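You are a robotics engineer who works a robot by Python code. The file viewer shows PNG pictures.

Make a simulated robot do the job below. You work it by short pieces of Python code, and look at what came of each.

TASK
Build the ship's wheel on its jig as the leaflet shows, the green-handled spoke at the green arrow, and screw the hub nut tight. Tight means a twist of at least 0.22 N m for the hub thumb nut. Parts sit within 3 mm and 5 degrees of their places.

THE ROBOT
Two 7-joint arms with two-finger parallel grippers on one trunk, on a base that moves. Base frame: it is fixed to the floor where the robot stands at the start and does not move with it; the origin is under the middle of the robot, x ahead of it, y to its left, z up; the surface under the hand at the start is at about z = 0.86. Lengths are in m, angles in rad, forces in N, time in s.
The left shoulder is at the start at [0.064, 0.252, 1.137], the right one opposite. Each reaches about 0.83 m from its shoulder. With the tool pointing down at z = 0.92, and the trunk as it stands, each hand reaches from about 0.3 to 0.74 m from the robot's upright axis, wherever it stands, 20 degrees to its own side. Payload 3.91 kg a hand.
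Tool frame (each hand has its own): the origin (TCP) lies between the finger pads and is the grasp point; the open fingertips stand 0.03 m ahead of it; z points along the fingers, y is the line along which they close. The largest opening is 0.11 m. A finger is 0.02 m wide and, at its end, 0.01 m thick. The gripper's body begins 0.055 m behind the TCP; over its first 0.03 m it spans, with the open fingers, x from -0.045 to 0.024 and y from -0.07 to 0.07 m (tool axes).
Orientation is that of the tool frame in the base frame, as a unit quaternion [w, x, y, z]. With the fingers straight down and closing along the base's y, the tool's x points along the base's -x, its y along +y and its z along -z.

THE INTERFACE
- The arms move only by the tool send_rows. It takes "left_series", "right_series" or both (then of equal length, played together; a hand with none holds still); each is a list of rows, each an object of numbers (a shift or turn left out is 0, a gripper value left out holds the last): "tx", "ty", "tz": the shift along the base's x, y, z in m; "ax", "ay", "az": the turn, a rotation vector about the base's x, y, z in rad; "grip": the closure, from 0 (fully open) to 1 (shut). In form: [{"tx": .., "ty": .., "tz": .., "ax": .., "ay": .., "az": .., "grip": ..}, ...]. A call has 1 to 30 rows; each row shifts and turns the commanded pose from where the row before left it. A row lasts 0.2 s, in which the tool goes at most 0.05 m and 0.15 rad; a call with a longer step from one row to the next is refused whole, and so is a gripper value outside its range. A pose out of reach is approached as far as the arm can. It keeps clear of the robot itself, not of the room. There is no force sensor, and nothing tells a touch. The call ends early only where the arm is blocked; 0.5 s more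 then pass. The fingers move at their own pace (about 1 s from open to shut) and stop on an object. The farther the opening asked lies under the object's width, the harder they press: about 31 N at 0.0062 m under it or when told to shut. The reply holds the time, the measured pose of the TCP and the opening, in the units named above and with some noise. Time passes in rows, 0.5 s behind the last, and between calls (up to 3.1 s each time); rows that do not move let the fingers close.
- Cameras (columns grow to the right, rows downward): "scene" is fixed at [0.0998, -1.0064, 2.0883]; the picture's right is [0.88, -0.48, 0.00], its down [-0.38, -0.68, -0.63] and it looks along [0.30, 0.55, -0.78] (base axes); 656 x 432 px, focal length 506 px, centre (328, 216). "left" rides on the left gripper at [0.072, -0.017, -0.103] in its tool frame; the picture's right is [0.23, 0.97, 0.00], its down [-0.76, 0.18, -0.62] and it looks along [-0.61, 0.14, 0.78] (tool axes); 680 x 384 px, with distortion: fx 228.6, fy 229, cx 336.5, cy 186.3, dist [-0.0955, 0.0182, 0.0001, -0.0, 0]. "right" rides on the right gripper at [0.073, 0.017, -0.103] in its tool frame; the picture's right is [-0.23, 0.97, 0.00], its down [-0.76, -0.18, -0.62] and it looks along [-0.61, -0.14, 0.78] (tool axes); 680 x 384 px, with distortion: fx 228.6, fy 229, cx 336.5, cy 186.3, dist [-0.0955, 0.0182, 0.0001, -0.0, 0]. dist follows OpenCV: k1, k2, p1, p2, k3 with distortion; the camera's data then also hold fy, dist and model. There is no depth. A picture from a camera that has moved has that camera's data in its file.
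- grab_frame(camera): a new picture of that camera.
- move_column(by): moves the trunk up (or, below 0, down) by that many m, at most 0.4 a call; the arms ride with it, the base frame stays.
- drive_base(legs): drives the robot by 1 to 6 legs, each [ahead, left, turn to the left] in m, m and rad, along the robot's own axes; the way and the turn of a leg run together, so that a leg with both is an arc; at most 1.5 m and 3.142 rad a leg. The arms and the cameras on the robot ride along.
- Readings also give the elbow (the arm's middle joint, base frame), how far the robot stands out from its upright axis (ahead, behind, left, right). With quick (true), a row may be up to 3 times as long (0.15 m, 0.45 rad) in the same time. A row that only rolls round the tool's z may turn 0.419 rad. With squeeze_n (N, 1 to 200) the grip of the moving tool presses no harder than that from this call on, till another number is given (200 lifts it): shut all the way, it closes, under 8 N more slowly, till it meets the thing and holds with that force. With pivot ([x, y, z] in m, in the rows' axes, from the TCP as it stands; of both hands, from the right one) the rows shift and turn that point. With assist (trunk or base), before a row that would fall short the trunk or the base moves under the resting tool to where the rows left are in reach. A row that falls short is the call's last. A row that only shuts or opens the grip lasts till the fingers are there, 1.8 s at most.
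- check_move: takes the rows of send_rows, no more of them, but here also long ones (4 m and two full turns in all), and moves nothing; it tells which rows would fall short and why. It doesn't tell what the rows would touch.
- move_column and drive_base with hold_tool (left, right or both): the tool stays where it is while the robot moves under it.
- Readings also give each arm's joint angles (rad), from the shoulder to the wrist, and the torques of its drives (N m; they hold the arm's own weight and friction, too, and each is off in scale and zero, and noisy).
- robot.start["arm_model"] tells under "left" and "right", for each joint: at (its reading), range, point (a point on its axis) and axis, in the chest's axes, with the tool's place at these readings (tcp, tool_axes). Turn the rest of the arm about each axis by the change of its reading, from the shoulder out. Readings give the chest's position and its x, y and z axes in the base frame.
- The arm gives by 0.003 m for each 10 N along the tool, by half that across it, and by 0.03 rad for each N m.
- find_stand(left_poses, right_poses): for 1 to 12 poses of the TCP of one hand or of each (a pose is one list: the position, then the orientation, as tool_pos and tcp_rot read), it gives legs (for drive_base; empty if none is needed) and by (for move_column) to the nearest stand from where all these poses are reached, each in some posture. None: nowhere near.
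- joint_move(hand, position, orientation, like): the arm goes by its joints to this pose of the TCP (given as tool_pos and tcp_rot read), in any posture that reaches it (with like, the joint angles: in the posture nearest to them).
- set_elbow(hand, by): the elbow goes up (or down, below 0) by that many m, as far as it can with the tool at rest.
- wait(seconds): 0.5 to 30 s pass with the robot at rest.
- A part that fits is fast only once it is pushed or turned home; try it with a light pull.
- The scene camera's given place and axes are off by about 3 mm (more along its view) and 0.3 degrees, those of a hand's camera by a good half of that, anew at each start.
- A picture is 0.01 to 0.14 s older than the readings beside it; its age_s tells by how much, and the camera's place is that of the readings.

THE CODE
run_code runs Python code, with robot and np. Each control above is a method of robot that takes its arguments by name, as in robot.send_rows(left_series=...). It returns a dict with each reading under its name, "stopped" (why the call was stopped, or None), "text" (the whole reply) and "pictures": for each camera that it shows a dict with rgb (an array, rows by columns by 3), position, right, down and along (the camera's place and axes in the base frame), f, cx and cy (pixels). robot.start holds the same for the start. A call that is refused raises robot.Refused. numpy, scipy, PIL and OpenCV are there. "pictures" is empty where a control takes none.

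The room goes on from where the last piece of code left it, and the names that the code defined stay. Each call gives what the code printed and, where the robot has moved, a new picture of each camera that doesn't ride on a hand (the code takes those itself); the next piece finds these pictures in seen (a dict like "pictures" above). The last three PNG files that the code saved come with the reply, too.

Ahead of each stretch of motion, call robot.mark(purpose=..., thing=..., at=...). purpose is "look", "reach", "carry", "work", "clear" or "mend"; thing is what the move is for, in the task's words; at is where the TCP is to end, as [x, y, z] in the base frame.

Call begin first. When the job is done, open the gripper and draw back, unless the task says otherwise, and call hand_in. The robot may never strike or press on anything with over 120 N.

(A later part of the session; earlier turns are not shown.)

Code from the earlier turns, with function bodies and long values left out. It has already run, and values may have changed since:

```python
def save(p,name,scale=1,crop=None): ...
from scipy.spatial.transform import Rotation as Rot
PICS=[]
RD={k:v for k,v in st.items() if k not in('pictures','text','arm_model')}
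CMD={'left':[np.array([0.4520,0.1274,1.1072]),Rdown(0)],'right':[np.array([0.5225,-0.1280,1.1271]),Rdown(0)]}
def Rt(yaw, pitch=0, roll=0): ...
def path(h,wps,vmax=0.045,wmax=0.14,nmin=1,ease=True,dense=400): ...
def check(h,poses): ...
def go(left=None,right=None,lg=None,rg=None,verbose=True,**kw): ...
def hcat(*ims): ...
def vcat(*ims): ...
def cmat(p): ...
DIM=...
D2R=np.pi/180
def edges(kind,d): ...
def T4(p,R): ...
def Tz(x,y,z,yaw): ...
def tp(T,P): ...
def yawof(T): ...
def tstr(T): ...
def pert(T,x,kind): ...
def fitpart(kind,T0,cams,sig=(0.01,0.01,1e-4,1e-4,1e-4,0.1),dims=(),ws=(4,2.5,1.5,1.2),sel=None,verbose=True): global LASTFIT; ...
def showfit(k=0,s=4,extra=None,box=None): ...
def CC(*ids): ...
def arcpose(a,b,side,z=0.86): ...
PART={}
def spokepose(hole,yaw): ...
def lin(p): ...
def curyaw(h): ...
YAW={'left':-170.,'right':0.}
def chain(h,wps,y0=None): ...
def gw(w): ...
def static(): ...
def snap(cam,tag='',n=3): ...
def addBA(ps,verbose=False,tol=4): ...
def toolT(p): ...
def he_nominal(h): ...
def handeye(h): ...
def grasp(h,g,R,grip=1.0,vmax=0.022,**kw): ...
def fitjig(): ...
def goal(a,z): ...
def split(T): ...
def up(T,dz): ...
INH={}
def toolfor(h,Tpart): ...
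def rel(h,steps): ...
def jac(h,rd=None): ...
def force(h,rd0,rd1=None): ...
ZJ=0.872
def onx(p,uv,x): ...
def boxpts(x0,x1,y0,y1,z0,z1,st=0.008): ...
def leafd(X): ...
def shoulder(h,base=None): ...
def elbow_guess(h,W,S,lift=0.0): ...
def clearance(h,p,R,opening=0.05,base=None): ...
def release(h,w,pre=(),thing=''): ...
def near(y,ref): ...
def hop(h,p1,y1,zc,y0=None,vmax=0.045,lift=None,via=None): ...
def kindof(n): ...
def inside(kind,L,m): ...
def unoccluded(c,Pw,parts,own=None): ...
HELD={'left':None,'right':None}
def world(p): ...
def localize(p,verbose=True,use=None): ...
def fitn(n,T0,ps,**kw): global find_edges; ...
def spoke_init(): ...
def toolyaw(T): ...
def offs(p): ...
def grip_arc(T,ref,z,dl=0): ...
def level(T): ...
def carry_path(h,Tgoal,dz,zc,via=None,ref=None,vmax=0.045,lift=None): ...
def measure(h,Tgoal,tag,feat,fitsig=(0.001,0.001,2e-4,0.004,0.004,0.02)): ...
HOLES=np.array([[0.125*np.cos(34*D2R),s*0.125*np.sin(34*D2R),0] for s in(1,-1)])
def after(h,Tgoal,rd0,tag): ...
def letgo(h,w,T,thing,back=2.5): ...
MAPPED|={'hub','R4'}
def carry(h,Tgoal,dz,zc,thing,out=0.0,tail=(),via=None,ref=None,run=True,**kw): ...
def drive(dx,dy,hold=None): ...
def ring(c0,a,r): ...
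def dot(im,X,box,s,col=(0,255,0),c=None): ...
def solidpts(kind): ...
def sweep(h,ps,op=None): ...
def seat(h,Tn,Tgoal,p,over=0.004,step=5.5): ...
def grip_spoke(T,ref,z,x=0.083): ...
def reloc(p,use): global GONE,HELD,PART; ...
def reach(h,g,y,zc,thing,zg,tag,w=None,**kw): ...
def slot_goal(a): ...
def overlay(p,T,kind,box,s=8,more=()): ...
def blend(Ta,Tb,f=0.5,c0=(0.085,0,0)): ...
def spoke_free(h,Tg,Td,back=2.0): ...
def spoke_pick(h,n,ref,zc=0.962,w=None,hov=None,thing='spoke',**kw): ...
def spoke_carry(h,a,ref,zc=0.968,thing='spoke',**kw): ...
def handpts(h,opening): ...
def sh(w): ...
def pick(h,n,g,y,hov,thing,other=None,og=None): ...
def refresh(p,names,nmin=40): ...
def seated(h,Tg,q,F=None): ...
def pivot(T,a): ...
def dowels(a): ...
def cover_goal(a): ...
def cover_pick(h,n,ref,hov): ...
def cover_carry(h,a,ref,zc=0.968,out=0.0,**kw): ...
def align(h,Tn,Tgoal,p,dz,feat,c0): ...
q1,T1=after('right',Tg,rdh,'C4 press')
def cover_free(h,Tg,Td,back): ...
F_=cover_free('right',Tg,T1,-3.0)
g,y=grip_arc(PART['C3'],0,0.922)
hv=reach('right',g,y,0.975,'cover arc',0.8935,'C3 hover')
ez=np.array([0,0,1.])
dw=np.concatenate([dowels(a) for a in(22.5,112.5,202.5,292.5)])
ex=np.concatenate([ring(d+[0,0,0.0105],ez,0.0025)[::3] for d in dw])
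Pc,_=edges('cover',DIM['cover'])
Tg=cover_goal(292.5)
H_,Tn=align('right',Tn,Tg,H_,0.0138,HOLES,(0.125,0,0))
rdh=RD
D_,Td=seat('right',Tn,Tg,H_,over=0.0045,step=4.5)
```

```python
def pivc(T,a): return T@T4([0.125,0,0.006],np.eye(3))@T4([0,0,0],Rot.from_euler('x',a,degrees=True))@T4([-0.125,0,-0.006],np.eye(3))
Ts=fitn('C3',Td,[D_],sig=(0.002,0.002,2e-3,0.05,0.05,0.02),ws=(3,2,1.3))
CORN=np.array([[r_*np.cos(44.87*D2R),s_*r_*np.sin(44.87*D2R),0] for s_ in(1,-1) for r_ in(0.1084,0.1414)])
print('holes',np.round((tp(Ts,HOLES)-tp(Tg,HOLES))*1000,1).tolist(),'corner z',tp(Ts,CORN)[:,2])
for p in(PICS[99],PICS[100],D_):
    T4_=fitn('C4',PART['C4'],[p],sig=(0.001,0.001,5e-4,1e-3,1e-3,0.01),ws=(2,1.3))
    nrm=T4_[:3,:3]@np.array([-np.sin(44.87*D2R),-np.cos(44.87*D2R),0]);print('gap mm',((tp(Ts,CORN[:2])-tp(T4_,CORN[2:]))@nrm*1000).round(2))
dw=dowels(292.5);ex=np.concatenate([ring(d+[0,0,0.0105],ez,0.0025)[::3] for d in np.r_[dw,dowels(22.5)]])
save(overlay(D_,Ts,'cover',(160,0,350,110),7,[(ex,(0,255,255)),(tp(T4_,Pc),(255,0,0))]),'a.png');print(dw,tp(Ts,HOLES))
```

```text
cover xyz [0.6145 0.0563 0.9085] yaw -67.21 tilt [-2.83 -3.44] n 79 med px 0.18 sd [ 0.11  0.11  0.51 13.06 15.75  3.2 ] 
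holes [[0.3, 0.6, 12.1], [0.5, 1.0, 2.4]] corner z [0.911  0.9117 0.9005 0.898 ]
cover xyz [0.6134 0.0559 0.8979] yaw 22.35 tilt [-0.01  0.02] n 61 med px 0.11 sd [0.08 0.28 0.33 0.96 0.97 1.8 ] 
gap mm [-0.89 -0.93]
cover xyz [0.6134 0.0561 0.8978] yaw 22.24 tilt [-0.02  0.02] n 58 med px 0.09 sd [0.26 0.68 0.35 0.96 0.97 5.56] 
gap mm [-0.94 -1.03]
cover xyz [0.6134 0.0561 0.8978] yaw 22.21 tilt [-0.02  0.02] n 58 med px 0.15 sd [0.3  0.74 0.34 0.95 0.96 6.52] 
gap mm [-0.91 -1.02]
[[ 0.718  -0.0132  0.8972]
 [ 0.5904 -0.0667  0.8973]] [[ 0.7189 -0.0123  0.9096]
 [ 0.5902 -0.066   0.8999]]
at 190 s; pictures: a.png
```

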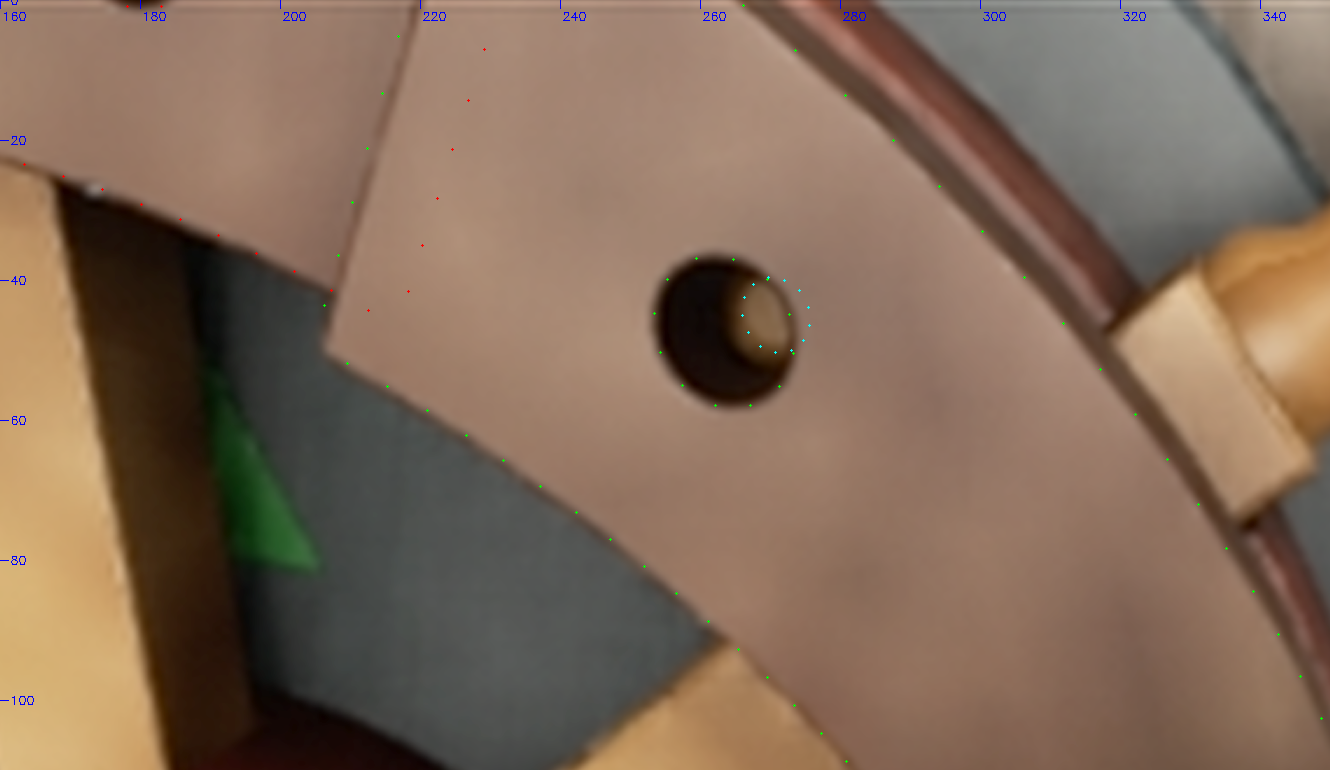

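```python
INH['right']=np.linalg.inv(toolT(D_))@Ts
robot.mark(purpose='mend',thing='cover arc',at=split(toolfor('right',Tg))[0].tolist())
go(right=rel('right',[(0,0,5),(-0.2,-0.5,3.5,-0.1),(-0.3,-0.7,0,-0.2),(0,0,-3),(0,0,-4),(0,0,-3.5)]));YAW['right']-=0.3;print(force('right',rdh).round(1))
D_=snap('right','C3 down2',4);localize(D_);print(tstr(toolT(D_)))
for T0 in(up(Tg,0.0005),toolT(D_)@INH['right']):
    Td=fitn('C3',T0,[D_],sig=(0.002,0.002,2e-3,0.05,0.05,0.02),ws=(4,3,2,1.3));print(np.round((tp(Td,HOLES)-tp(Tg,HOLES))*1000,1).tolist())
save(D_,'down.png',2)
```

```text
{"right joints allow a turn about the tool's z of": [2.443, -3.491]}
t=191.0 right pos [ 0.6616 -0.0588  0.9365] err mm [ 0.9  1.  11.3] rot mrad [14.  1.  6.] open 0.0344 q [1.944, 0.564, -1.45, 1.587, -1.644, 1.627, 0.613] tau [7.83, 0.23, 1.48, 1.4, -0.15, -0.03, 0.04] elb [0.4763, -0.3082, 1.1088] chest [0.1613, 0.0976, 1.1427]
[  0.8   2.5 -20.2  -0.6   0.   -0. ]
loc 102 C3 down2 pts 9 0.20 edges 819 0.26 dp [-0.1  0.5  0.2 -0.  -0.2  0.4] sd [0.09 0.1  0.09]
xyz [ 0.6629 -0.0589  0.9363] yaw 23.27 tilt [-0.    0.88]
cover xyz [0.614  0.0558 0.902 ] yaw -66.99 tilt [ 2.45 -0.4 ] n 35 med px 0.52 sd [ 0.22  0.19  1.05 35.27 31.01  4.27] 
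[[0.1, 0.7, -0.5], [0.4, 0.0, 4.7]]
cover xyz [0.6142 0.0557 0.9099] yaw -67.25 tilt [-2.4  -4.21] n 69 med px 0.16 sd [ 0.12  0.13  0.56 15.54 19.16  3.71] 
[[-0.0, -0.1, 11.8], [0.1, 0.5, 2.4]]
at 191 s; pictures: scene, down.png
```

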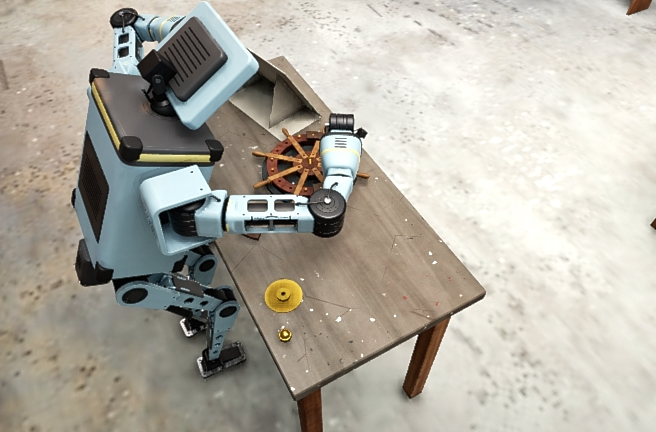

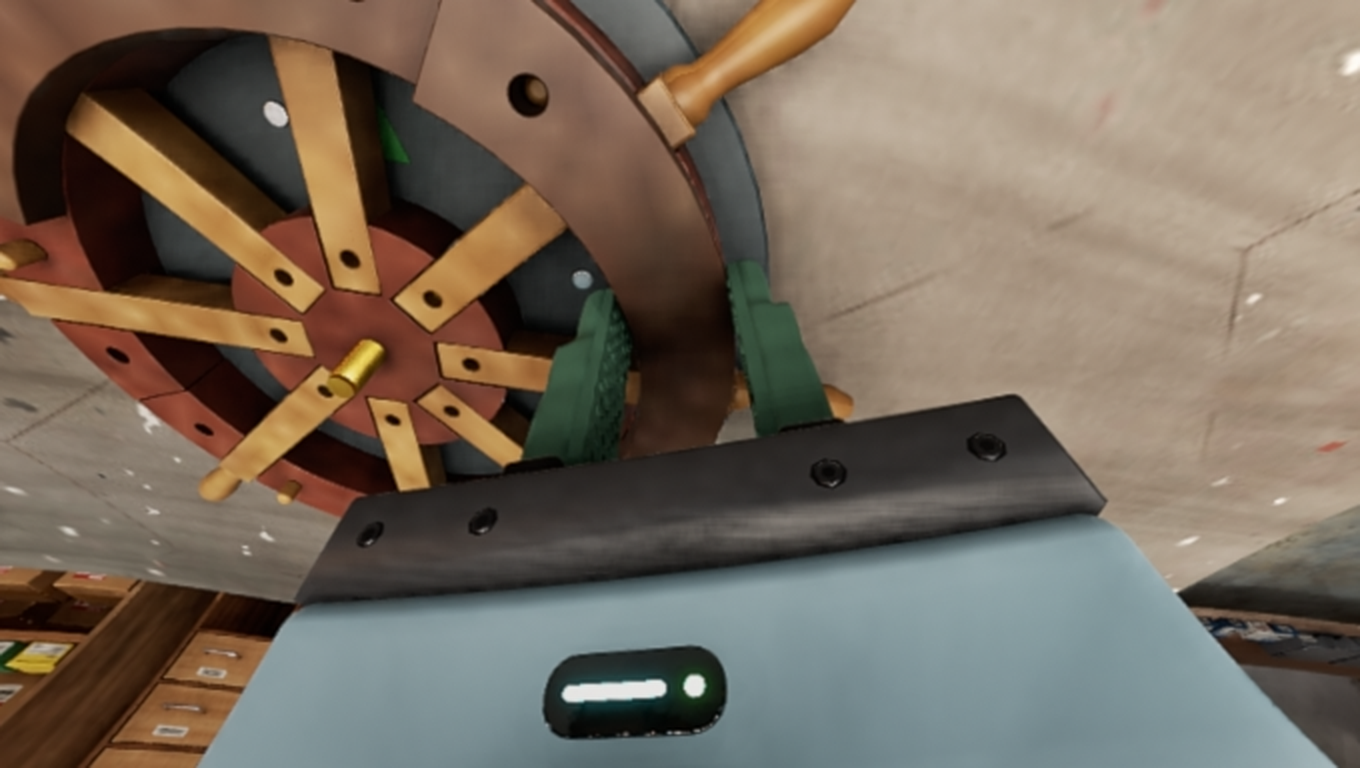

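```python
Ts=Td;INH['right']=np.linalg.inv(toolT(D_))@Ts
def gap(p,Ts,n,side=1):
    T4_=fitn(n,PART[n],[p],sig=(0.001,0.001,3e-4,1e-3,1e-3,0.01),ws=(2,1.3));s_=-side
    nrm=T4_[:3,:3]@np.array([-np.sin(44.87*D2R),s_*np.cos(44.87*D2R),0]);A_,B_=(CORN[:2],CORN[2:]) if side>0 else (CORN[2:],CORN[:2])
    g_=((tp(Ts,A_)-tp(T4_,B_))@nrm*1000).round(2);print('gap mm',g_,'corner z',tp(Ts,A_)[:,2]);return T4_
T4_=gap(D_,Ts,'C4');print(tp(Ts,HOLES))
save(vcat(overlay(D_,Ts,'cover',(160,0,350,80),7,[(ex,(0,255,255)),(tp(T4_,Pc),(255,0,0))]),overlay(PICS[101],Ts,'cover',(160,0,350,80),7,[(ex,(0,255,255))])),'a.png')
```

```text
cover xyz [0.6134 0.0562 0.8982] yaw 22.20 tilt [-0.01  0.01] n 58 med px 0.12 sd [0.3  0.73 0.25 0.93 0.95 6.4 ] 
gap mm [-0.21 -0.31] corner z [0.9111 0.9114]
[[ 0.7187 -0.0129  0.9093]
 [ 0.5898 -0.0664  0.8999]]
at 191 s; pictures: a.png
```

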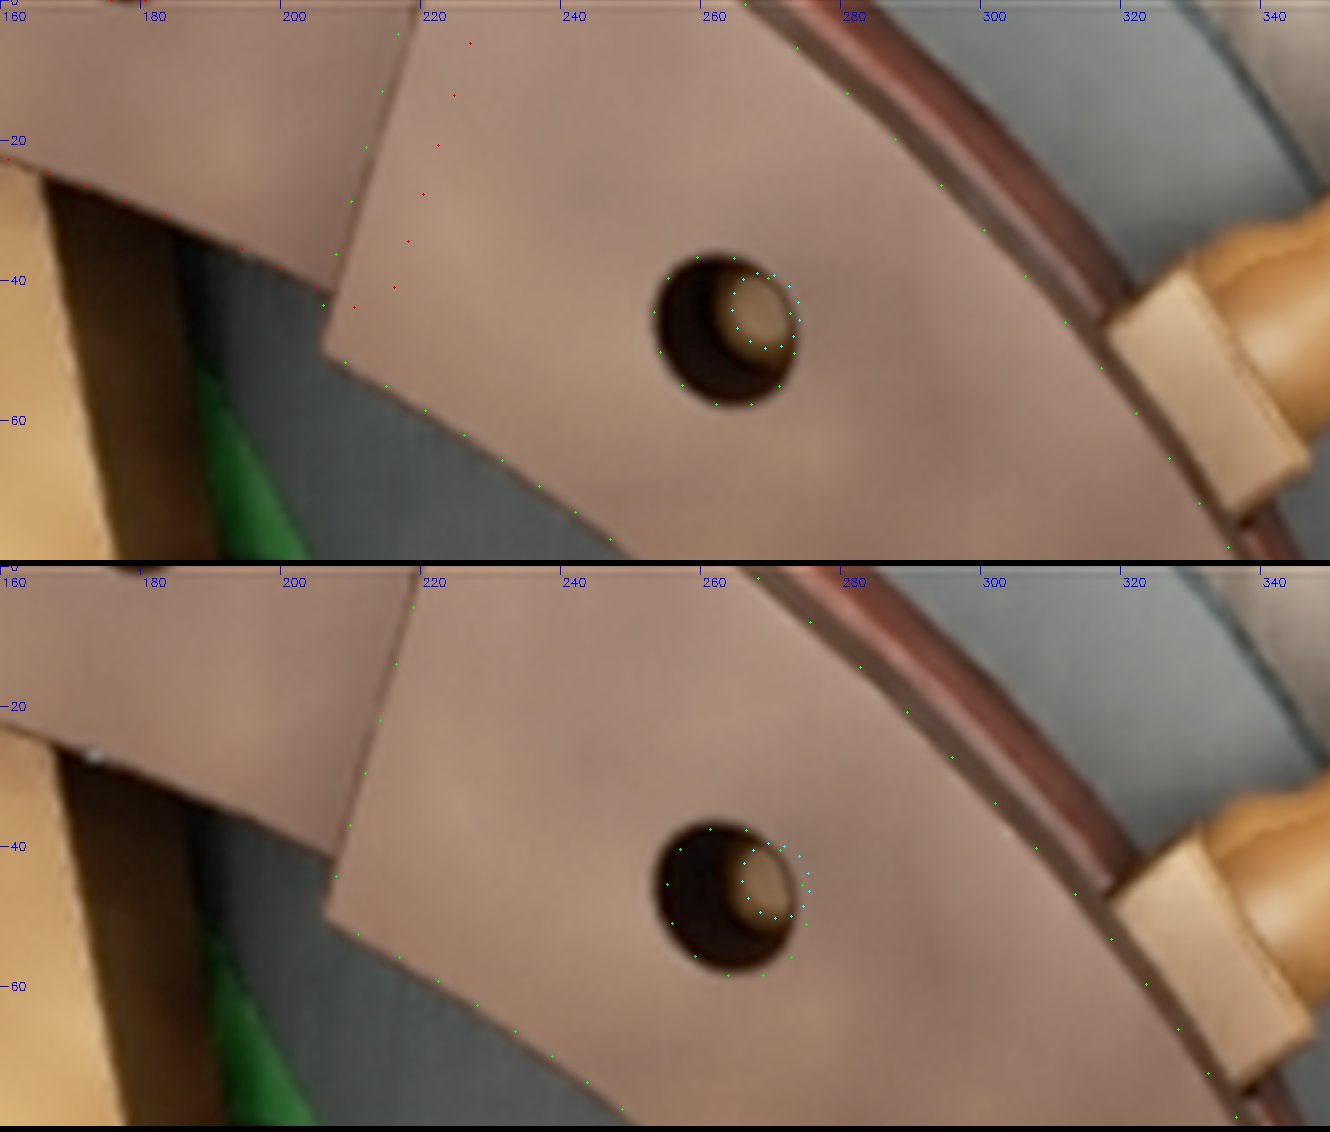

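```python
go(right=rel('right',[(0,0,6.5),(0,0,6),(-0.7,-0.8,0,-0.25)]));YAW['right']-=0.25;print(force('right',rdh).round(1))
M_=snap('right','C3 mend',4);localize(M_)
Ts=fitn('C3',toolT(M_)@INH['right'],[M_],sig=(0.001,0.001,5e-4,0.01,0.01,0.02),ws=(3,2,1.3));T4_=gap(M_,Ts,'C4');print(tp(Ts,HOLES),tp(toolT(M_)@INH['right'],HOLES))
save(overlay(M_,Ts,'cover',(160,0,350,80),7,[(ex,(0,255,255)),(tp(T4_,Pc),(255,0,0))]),'a.png')
```

```text
{"right joints allow a turn about the tool's z of": [2.269, -3.491]}
t=191.8 right pos [ 0.6624 -0.0596  0.9365] err mm [ 2.4  1.  -1.2] rot mrad [ 4.  3. -3.] open 0.0346 q [1.951, 0.564, -1.452, 1.593, -1.642, 1.639, 0.632] tau [16.7, 0.84, 9.38, 1.07, -0.1, 0.24, -0.26] elb [0.4784, -0.3074, 1.1085] chest [0.1624, 0.0966, 1.1417]
[ 4.2  0.6  0.8 -0.4  0.8  0.3]
loc 103 C3 mend pts 9 0.17 edges 816 0.26 dp [-0.3  0.6 -0.6 -0.2 -1.   1.8] sd [0.09 0.1  0.1 ]
cover xyz [0.6153 0.0551 0.9106] yaw -68.03 tilt [-2.27 -3.69] n 76 med px 0.18 sd [0.11 0.08 0.31 6.38 7.62 2.1 ] 
cover xyz [0.6135 0.0559 0.8981] yaw 22.27 tilt [-0.02  0.02] n 58 med px 0.13 sd [0.3  0.73 0.25 0.93 0.95 6.4 ] 
gap mm [1.27 1.65] corner z [0.9118 0.9122]
[[ 0.7189 -0.0149  0.9102]
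 [ 0.5893 -0.0668  0.9017]] [[ 0.7189 -0.015   0.9098]
 [ 0.5893 -0.0669  0.9015]]
at 192 s; pictures: scene, a.png
```

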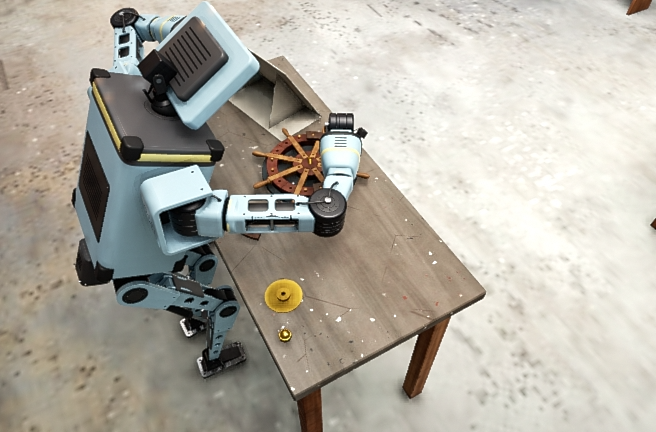

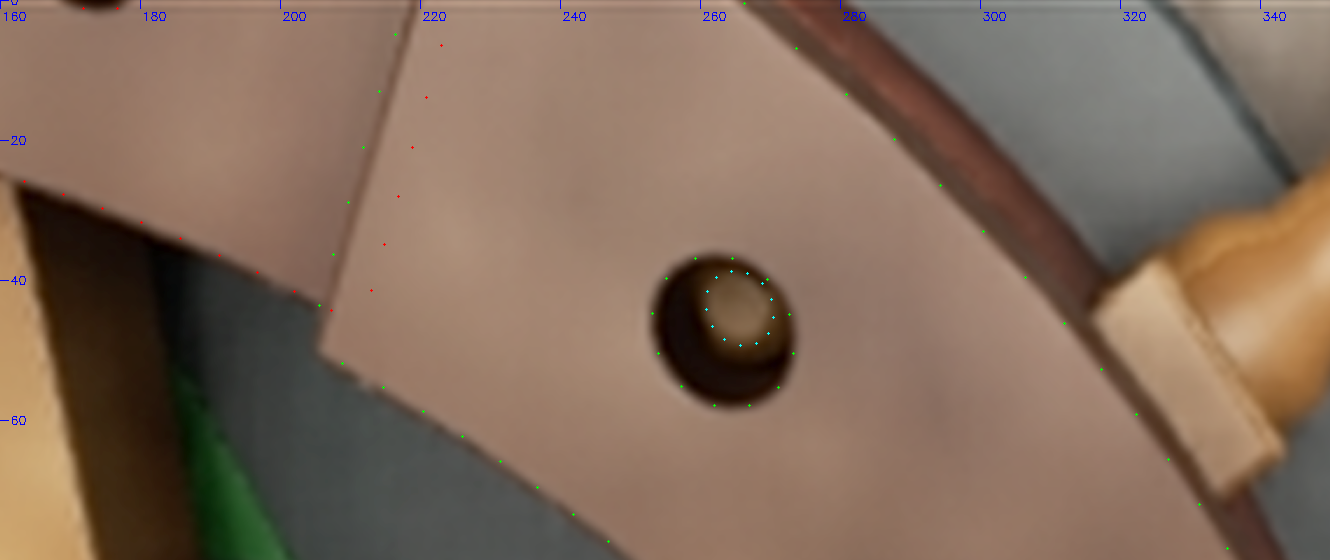

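```python
import inspect
print(HOLES,CORN); print(tstr(Tg)); print([ (i,p.get('tag')) for i,p in enumerate(PICS)][-12:])
```

```text
[[ 0.1036  0.0699  0.    ]
 [ 0.1036 -0.0699  0.    ]] [[ 0.0768  0.0765  0.    ]
 [ 0.1002  0.0998  0.    ]
 [ 0.0768 -0.0765  0.    ]
 [ 0.1002 -0.0998  0.    ]]
xyz [0.6141 0.0556 0.8975] yaw -67.23 tilt [ 0. -0.]
[(92, 'C4 aligned'), (93, 'C4 down'), (94, 'C4 press'), (95, 'C4 pull'), (96, 'C4 free'), (97, 'C3 hover'), (98, 'C3 held'), (99, 'C3 over'), (100, 'C3 aligned'), (101, 'C3 down'), (102, 'C3 down2'), (103, 'C3 mend')]
at 192 s; pictures: none, as the robot has not moved
```

```python
robot.mark(purpose='mend',thing='cover arc',at=[0.6598,-0.0601,0.931])
go(right=rel('right',[(-0.2,0.5,0,0.35)]));YAW['right']+=0.35
p=snap('right','C3 mend2',4);localize(p)
Ts=fitn('C3',toolT(PICS[103])@np.linalg.inv(toolT(PICS[103]))@Ts,[p],sig=(0.002,0.002,2e-3,0.05,0.05,0.02))
print(tp(Ts,HOLES),dowels(292.5));gap(p,Ts,'C4');print(force('right',rdh).round(2));save(p,'a.png',1.5)
```

```text
{"right joints allow a turn about the tool's z of": [2.269, -3.491]}
t=192.3 right pos [ 0.6619 -0.0591  0.9368] err mm [ 2.1  1.  -0.9] rot mrad [ 3.  5. -3.] open 0.0346 q [1.951, 0.564, -1.452, 1.595, -1.644, 1.639, 0.628] tau [16.05, 0.66, 9.04, 1.68, 0.02, 0.12, -0.18] elb [0.4784, -0.3074, 1.1085] chest [0.1624, 0.0965, 1.1418]
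loc 104 C3 mend2 pts 9 0.15 edges 809 0.26 dp [ 0.3  0.  -0.1  1.3 -0.  -4.4] sd [0.09 0.1  0.1 ]
cover xyz [0.6148 0.0552 0.9117] yaw -67.87 tilt [-1.92 -4.02] n 77 med px 0.17 sd [ 0.11  0.11  0.52 14.89 18.12  3.41] 
[[ 0.7185 -0.0146  0.9103]
 [ 0.589  -0.0668  0.9023]] [[ 0.718  -0.0132  0.8972]
 [ 0.5904 -0.0667  0.8973]]
cover xyz [0.6134 0.0559 0.8981] yaw 22.28 tilt [-0.02  0.03] n 58 med px 0.13 sd [0.3  0.73 0.25 0.93 0.95 6.4 ] 
gap mm [1.07 1.36] corner z [0.9121 0.9122]
[ 1.24  0.6  -0.44 -0.27  0.32  0.17]
at 192 s; pictures: scene, a.png
```

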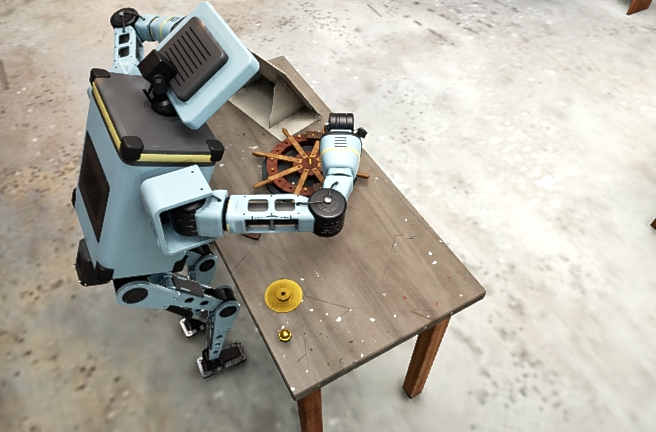

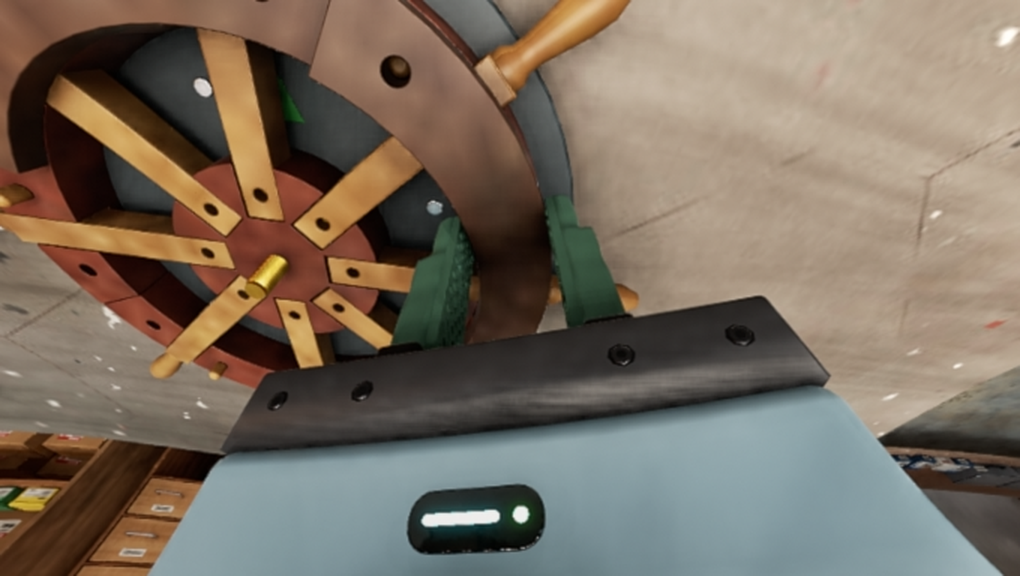

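```python
go(right=rel('right',[(0,0.4,0,0.3),(0,0,-3),(0,0,-4),(0,0,-3.5)]));YAW['right']+=0.3
p=snap('right','C3 down3',4);localize(p)
Ts2=fitn('C3',up(Tg,0.0005),[p],sig=(0.002,0.002,2e-3,0.05,0.05,0.02))
print((tp(Ts2,HOLES)-tp(Tg,HOLES))*1000);print(force('right',rdh).round(2));save(p,'a.png',1.5);print(tstr(toolT(p)))
```

```text
{"right joints allow a turn about the tool's z of": [2.443, -3.491]}
t=193.3 right pos [ 0.6608 -0.0596  0.9323] err mm [1.  0.1 5.1] rot mrad [-2. -0.  2.] open 0.0344 q [1.943, 0.559, -1.457, 1.59, -1.655, 1.632, 0.62] tau [12.89, 0.45, 6.29, 1.24, 0.1, -0.13, 0.02] elb [0.4775, -0.3036, 1.1061] chest [0.1617, 0.0959, 1.1414]
loc 105 C3 down3 pts 9 0.12 edges 791 0.25 dp [-0.2  0.3  0.7 -0.4 -0.7  0.8] sd [0.08 0.1  0.1 ]
cover xyz [0.6141 0.0558 0.9008] yaw -67.66 tilt [-0.81 -1.14] n 75 med px 0.18 sd [ 0.11  0.12  0.55 15.43 18.25  2.91] 
[[-0.493  -0.5827  3.4174]
 [-0.8779  0.4218  0.5375]]
[ 2.35  1.87 -8.08 -0.26  0.48 -0.03]
xyz [ 0.6622 -0.0586  0.9322] yaw 23.40 tilt [-0.08 -0.05]
at 193 s; pictures: scene, a.png
```

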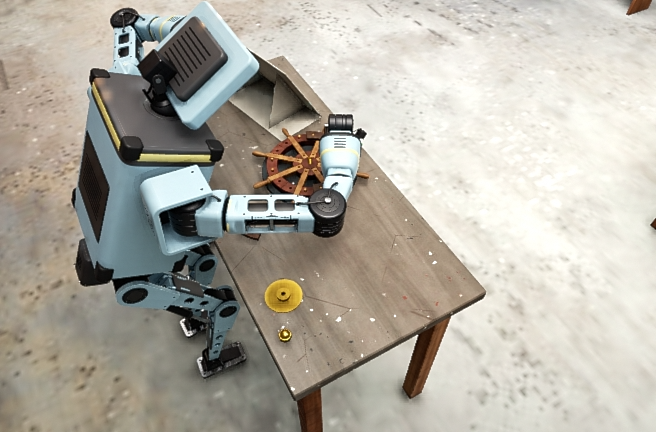

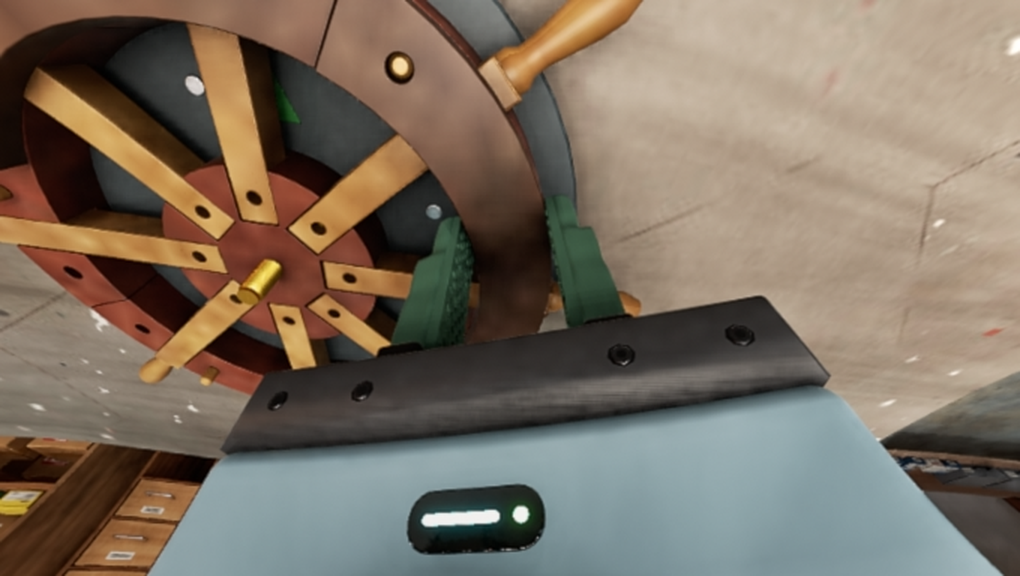

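```python
robot.mark(purpose='work',thing='cover arc',at=[0.661,-0.0594,0.931])
go(right=rel('right',[(0,0,-3)]))
p=snap('right','C3 down4',4);localize(p)
Ts2=fitn('C3',up(Tg,0.0005),[p],sig=(0.002,0.002,2e-3,0.05,0.05,0.02))
print((tp(Ts2,HOLES)-tp(Tg,HOLES))*1000);print(force('right',rdh).round(2));save(p,'a.png',1.5);print(tstr(toolT(p)))
```

```text
{"right joints allow a turn about the tool's z of": [2.443, -3.491]}
t=193.7 right pos [ 0.6611 -0.0596  0.9315] err mm [1.3 0.1 7.3] rot mrad [-2. -2.  2.] open 0.0344 q [1.941, 0.56, -1.457, 1.592, -1.658, 1.63, 0.62] tau [10.32, 0.51, 4.12, 0.68, -0.02, -0.13, -0.07] elb [0.4775, -0.3036, 1.1061] chest [0.1616, 0.0961, 1.1414]
loc 106 C3 down4 pts 9 0.18 edges 793 0.25 dp [-0.3  0.1 -0.   1.   0.3  0.8] sd [0.08 0.1  0.1 ]
cover xyz [0.614  0.0558 0.8998] yaw -67.56 tilt [-0.62 -0.64] n 78 med px 0.19 sd [ 0.12  0.12  0.56 15.28 18.62  2.99] 
[[-0.5319 -0.3962  2.6908]
 [-0.8293  0.3557  0.6859]]
[  4.53   2.17 -14.08  -0.39   0.78   0.06]
xyz [ 0.6621 -0.0585  0.9318] yaw 23.35 tilt [0.03 0.  ]
at 194 s; pictures: scene, a.png
```

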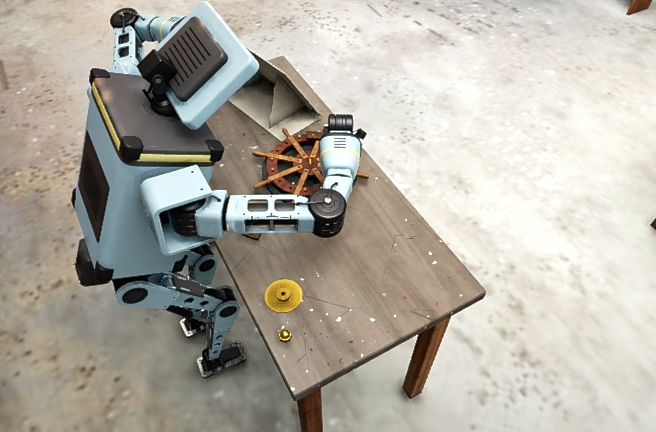

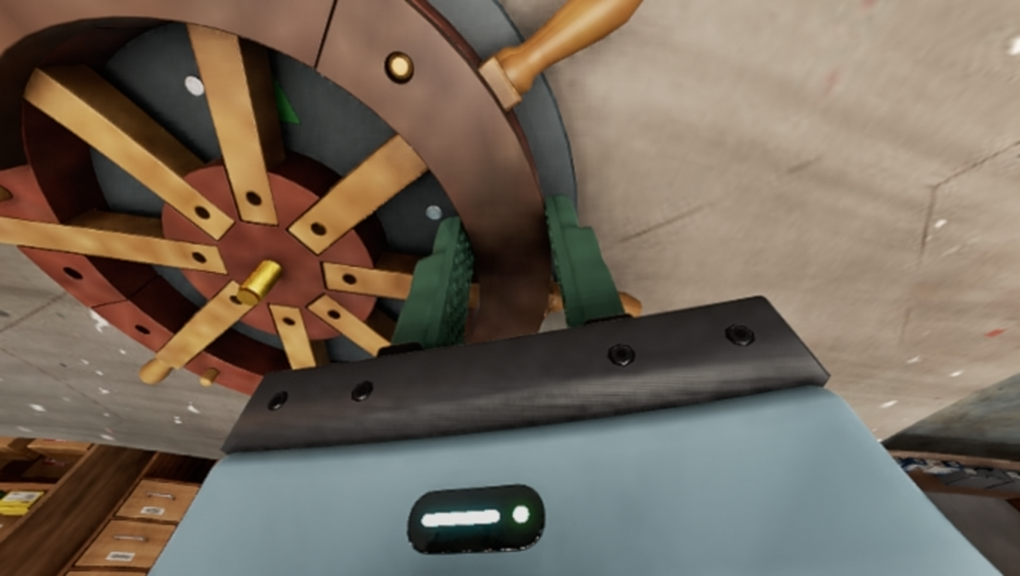

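```python
p=cover_free('right',Tg,Ts2,back=5)
Ts3=fitn('C3',up(Tg,0.0005),[p],sig=(0.002,0.002,2e-3,0.05,0.05,0.02))
print((tp(Ts3,HOLES)-tp(Tg,HOLES))*1000);save(p,'a.png',1.5)
```

```text
{"right joints allow a turn about the tool's z of": [2.443, -3.491]}
t=194.6 right pos [ 0.6611 -0.0595  0.9285] err mm [ 1.3  0.2 -0.7] rot mrad [0. 0. 2.] open 0.0462 q [1.937, 0.564, -1.457, 1.599, -1.656, 1.63, 0.623] tau [16.62, 0.86, 9.41, 1.51, 0.03, 0.01, 0.03] elb [0.4764, -0.3079, 1.1055] chest [0.1633, 0.0967, 1.1413]
loc 107 C3 free pts 8 0.13 edges 788 0.26 dp [-1.1  0.2 -1.6 -0.5 -0.7  1.5] sd [0.08 0.1  0.09]
cover xyz [0.6133 0.0555 0.8985] yaw -67.54 tilt [0. 0.] n 93 med px 0.19 sd [0.1  0.07 0.25 0.98 0.99 1.87] 
free, now-goal [[-1.2, -0.7, 1.0], [-1.4, 0.0, 1.0]]
cover xyz [0.613  0.0556 0.9004] yaw -67.41 tilt [ 1.15 -0.39] n 92 med px 0.17 sd [ 0.13  0.09  0.46 13.65 17.22  2.76] 
[[-1.3449 -0.3385  0.3588]
 [-1.4847  0.0419  2.5859]]
at 195 s; pictures: scene, a.png
```

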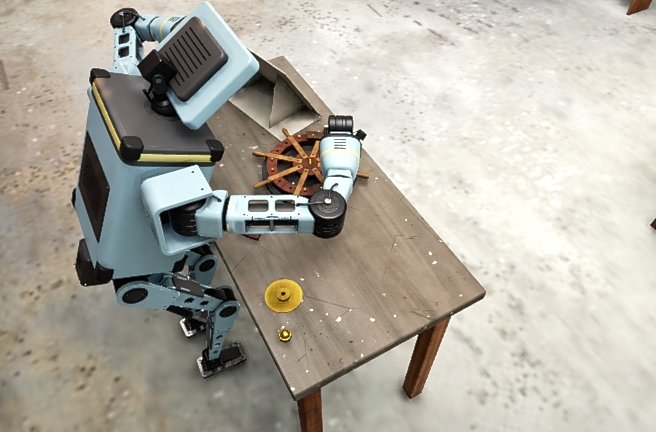

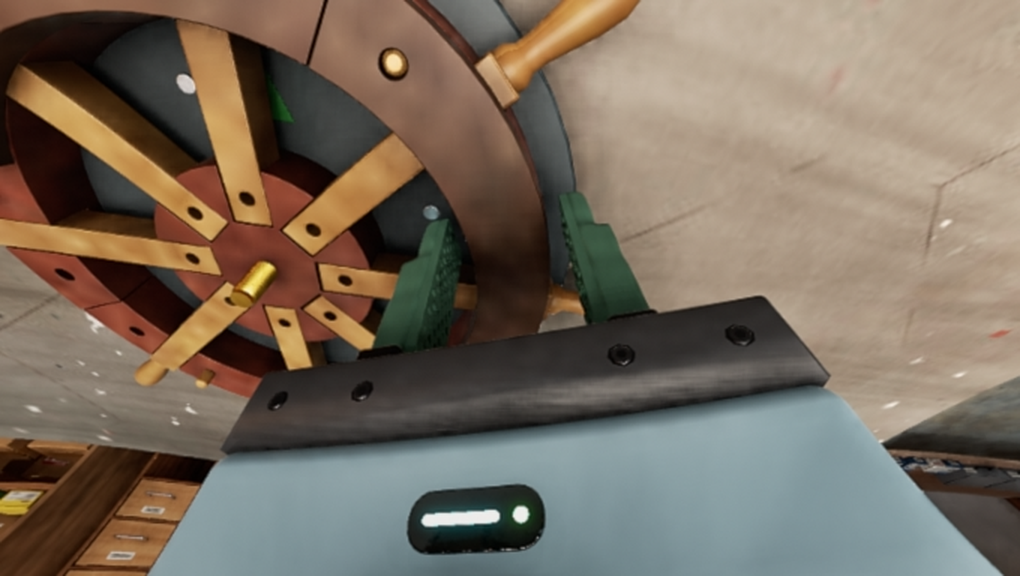

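```python
print(tstr(PART['C2']),tstr(PART['C1']));print(grip_arc(PART['C2'],-90,0.922),grip_arc(PART['C1'],-90,0.922))
g2,y2=grip_arc(PART['C2'],-90,0.922)
pre=np.r_[g2[0]+0.128,g2[1],0.99]
ps=path('right',[(CMD['right'][0]+[0,0,0.035],Rt(YAW['right'])),(np.r_[0.63,-0.056,0.99],Rt(YAW['right']+12)),(pre,Rt(y2))])
print(len(ps),check('right',ps),sweep('right',ps));print(RD['robot x, y, heading'])
```

```text
xyz [ 0.438  -0.0182  0.86  ] yaw -176.07 tilt [ 0. -0.] xyz [0.4566 0.5569 0.86  ] yaw -179.19 tilt [ 0. -0.]
(array([ 0.3136, -0.0267,  0.922 ]), np.float64(-86.06951599661016)) (array([0.3319, 0.5552, 0.922 ]), np.float64(-89.19235647190396))
12 every row is in reach [(0, 6.0, ['C3'])]
[0.1142, 0.0987, 0.002]
at 195 s; pictures: scene
```

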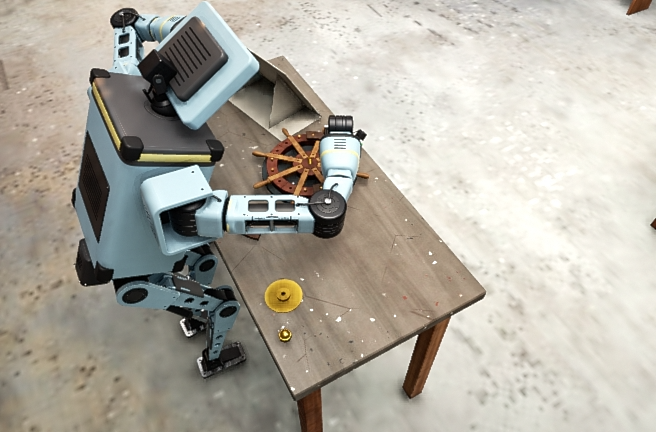

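```python
pre=np.r_[g2[0]+0.116,g2[1],0.99]
ps=path('right',[(CMD['right'][0]+[0,0,0.035],Rt(YAW['right'])),(np.r_[0.63,-0.056,0.99],Rt(YAW['right']+12)),(pre,Rt(y2))])
assert 'every row' in check('right',ps)
robot.mark(purpose='clear',thing='cover arc',at=pre.tolist())
go(right=ps);YAW['right']=y2
pa=snap('right','pre drive');localize(pa);save(pa,'a.png',1.5)
robot.mark(purpose='reach',thing='cover arc',at=[float(g2[0]),float(g2[1]),0.99])
drive(-0.116,0)
pb=snap('right','post drive');localize(pb);save(pb,'b.png',1.5)
pl=snap('left','post drive');localize(pl);save(pl,'c.png',1.5)
```

```text
{"right joints allow a turn about the tool's z of": [2.793, -3.142]}
t=197.4 right pos [ 0.4304 -0.0259  0.9921] err mm [0.8 0.8 2.1] rot mrad [-7.  1.  6.] open 0.0462 q [2.016, 0.634, -1.358, 2.412, -1.435, 1.723, 0.145] tau [11.24, 0.52, 7.59, -0.93, 0.09, -0.13, -0.07] elb [0.4649, -0.3292, 1.1296] chest [0.1624, 0.0966, 1.143]
loc 108 pre drive pts 4 0.19 edges 495 0.43 dp [ 0.6 -0.4  0.8 -1.4 -0.7  0.1] sd [0.18 0.2  0.17]
t=198.9 left pos [0.334  0.4191 0.9981] err mm [-1.3  1.2 -1.9] rot mrad [-3. -0.  6.] open 0.0301 q [2.501, 1.361, -1.852, 2.412, 1.759, -1.613, -0.522] tau [7.98, -3.89, 5.77, -0.58, -0.02, 0.02, -0.02] elb [0.1535, 0.6707, 1.1694] chest [0.0445, 0.096, 1.1424]
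t=198.9 right pos [ 0.3128 -0.0267  0.9915] err mm [0.8 0.8 1.5] rot mrad [-6.  3.  6.] open 0.0462 q [2.016, 0.634, -1.358, 2.41, -1.433, 1.723, 0.145] tau [11.8, 0.26, 7.13, -0.33, -0.07, -0.09, 0.06] elb [0.3517, -0.327, 1.1315] chest [0.0445, 0.096, 1.1424]
base [-0.0019, 0.0969, 0.007]
loc 109 post drive pts 5 0.20 edges 241 0.43 dp [ 0.9  0.6  0.3 -0.3  0.4  0.2] sd [0.21 0.22 0.23]
loc 110 post drive pts 4 0.09 edges 0 0.00 dp [-1.1 -0.2 -0.6  0.   0.5  0. ] sd [0.27 0.28 0.49]
at 199 s; pictures: scene, a.png, b.png, c.png
```

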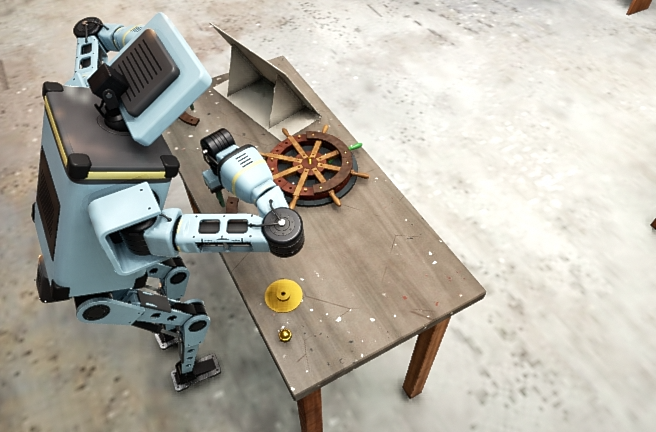

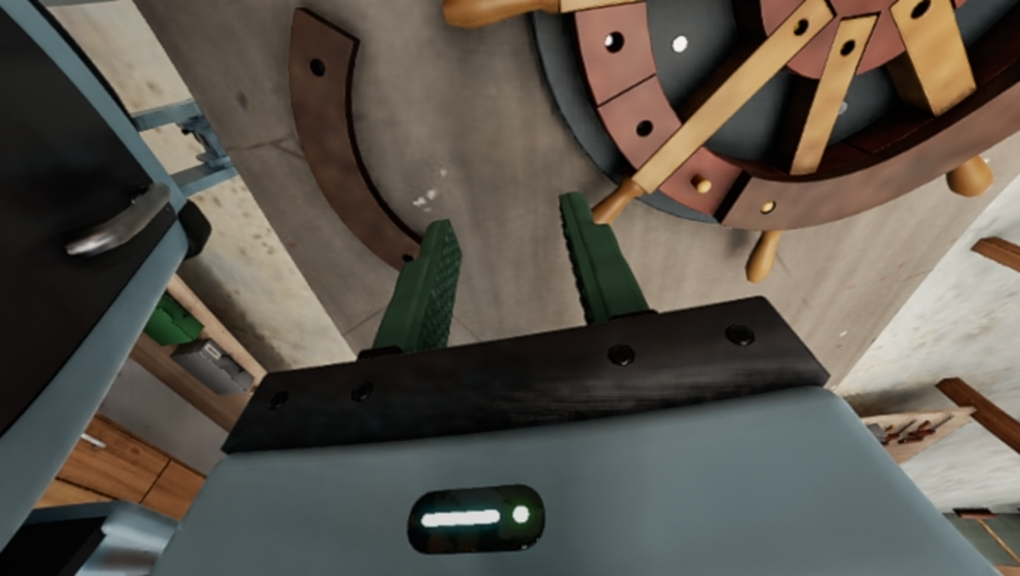

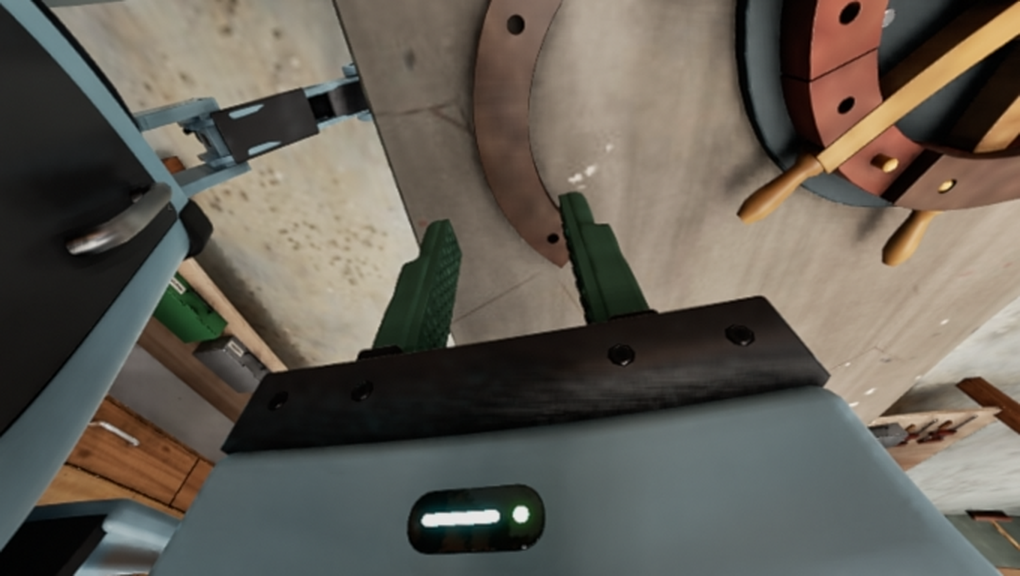

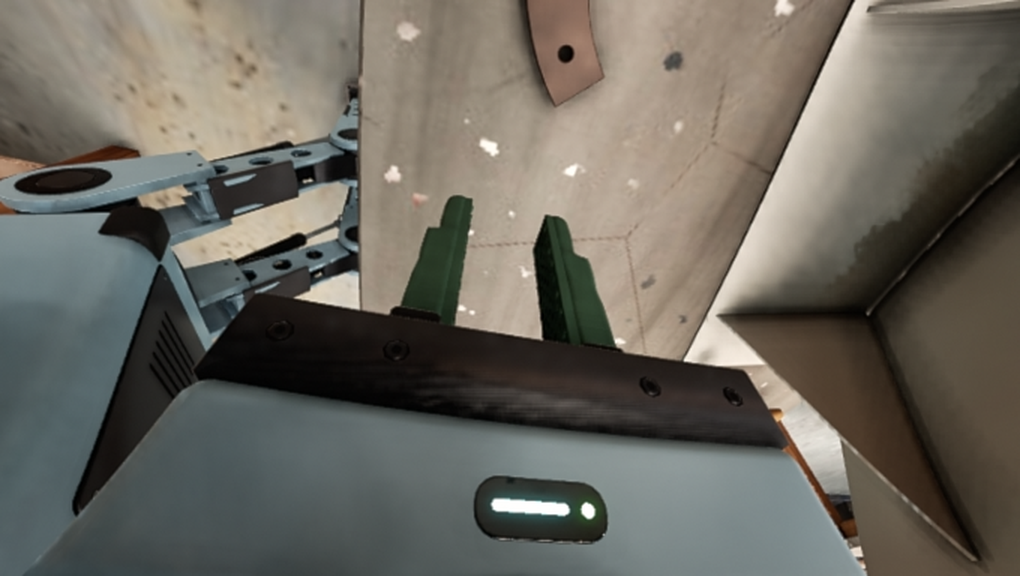

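```python
Tc3=fitn('C3',PART['C3'],[pa,pb,PICS[107]],sig=(0.002,0.002,2e-3,0.05,0.05,0.02));print((tp(Tc3,HOLES)-tp(Tg,HOLES))*1000)
print(tstr(fitn('C2',PART['C2'],[pa,pb],ws=(6,4,2.5,1.5,1.2))));print(tstr(fitn('C1',PART['C1'],[pl],ws=(6,4,2.5,1.5,1.2))))
Tg1=cover_goal(112.5)
for ref in(-157.5,22.5):
    g,y=grip_arc(Tg1,ref,0.931);print(g,y,[clearance('left',g+[0,0,dz],Rt(y),0.046) for dz in(0,0.02,0.04)])
```

```text
cover xyz [0.6134 0.0558 0.8968] yaw -67.37 tilt [0.08 0.58] n 249 med px 0.16 sd [0.1  0.05 0.09 3.42 1.57 1.16] 
[[-0.8744 -0.0718 -0.1739]
 [-1.0012  0.2361  0.5421]]
cover xyz [ 0.4383 -0.0187  0.8599] yaw -176.16 tilt [ 0. -0.] n 249 med px 0.34 sd [0.07 0.09 0.09 0.1  0.1  1.24] 
xyz [ 0.4383 -0.0187  0.8599] yaw -176.16 tilt [ 0. -0.]
cover xyz [0.4564 0.5558 0.86  ] yaw -178.91 tilt [-0. -0.] n 49 med px 0.11 sd [0.5  0.2  0.1  0.1  0.1  7.35] 
xyz [0.4564 0.5558 0.86  ] yaw -178.91 tilt [-0. -0.]
[0.567  0.1711 0.931 ] -157.2597094485067 [{'hand': 0.005, 'wrist': 0.048, 'fore': 0.049, 'reach': 0.536}, {'hand': 0.0, 'wrist': 0.05, 'fore': 0.049, 'reach': 0.536}, {'hand': 0.0, 'wrist': 0.056, 'fore': 0.053, 'reach': 0.536}]
[0.567  0.1711 0.931 ] 22.740290551493302 [{'hand': 0.065, 'wrist': 0.048, 'fore': 0.049, 'reach': 0.536}, {'hand': 0.055, 'wrist': 0.05, 'fore': 0.049, 'reach': 0.536}, {'hand': 0.046, 'wrist': 0.056, 'fore': 0.053, 'reach': 0.536}]
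at 199 s; pictures: none, as the robot has not moved
```

```python
PART['C3']=level(Tc3);PART['C3'][2,3]=0.898
q=cover_pick('right','C2',-86,pb);save(q,'a.png',1.5)
```

```text
cover xyz [ 0.4381 -0.0187  0.86  ] yaw -176.28 tilt [0. 0.] n 121 med px 0.32 sd [0.08 0.14 0.1  0.1  0.1  1.58] 
moved 0.4 mm
offset [2.3 1.2 2.5] [-6.2  4.1  8.1]
{"right joints allow a turn about the tool's z of": [2.967, -3.142]}
t=200.9 right pos [ 0.3143 -0.0261  0.8934] err mm [2.9 1.9 1.1] rot mrad [-6.  5.  4.] open 0.0342 q [1.812, 0.649, -1.536, 2.409, -1.765, 1.644, 0.12] tau [11.33, 0.56, 7.07, 2.63, 0.06, -0.07, 0.05] elb [0.3402, -0.331, 1.0682] chest [0.0449, 0.0976, 1.1416]
loc 111 C2 held pts 1 0.04 edges 7 0.42 dp [-0.8 -0.9 -0.2 -0.2  0.3 -0.4] sd [0.25 0.25 0.34]
cover xyz [ 0.4376 -0.019   0.86  ] yaw -176.29 tilt [0.   0.04] n 66 med px 0.38 sd [0.13 0.12 0.27 1.93 2.   2.33] 
before xyz [ 0.4381 -0.0187  0.86  ] yaw -176.28 tilt [0. 0.]
grip point in tool [-0.41 -0.44 22.74] xyz [-0.0002  0.1246  0.0341] yaw -90.05 tilt [-0.38 -0.28] tool xyz [ 0.3134 -0.0265  0.8947] yaw 93.66 tilt [-0.25 -0.44]
at 201 s; pictures: scene, a.png
```

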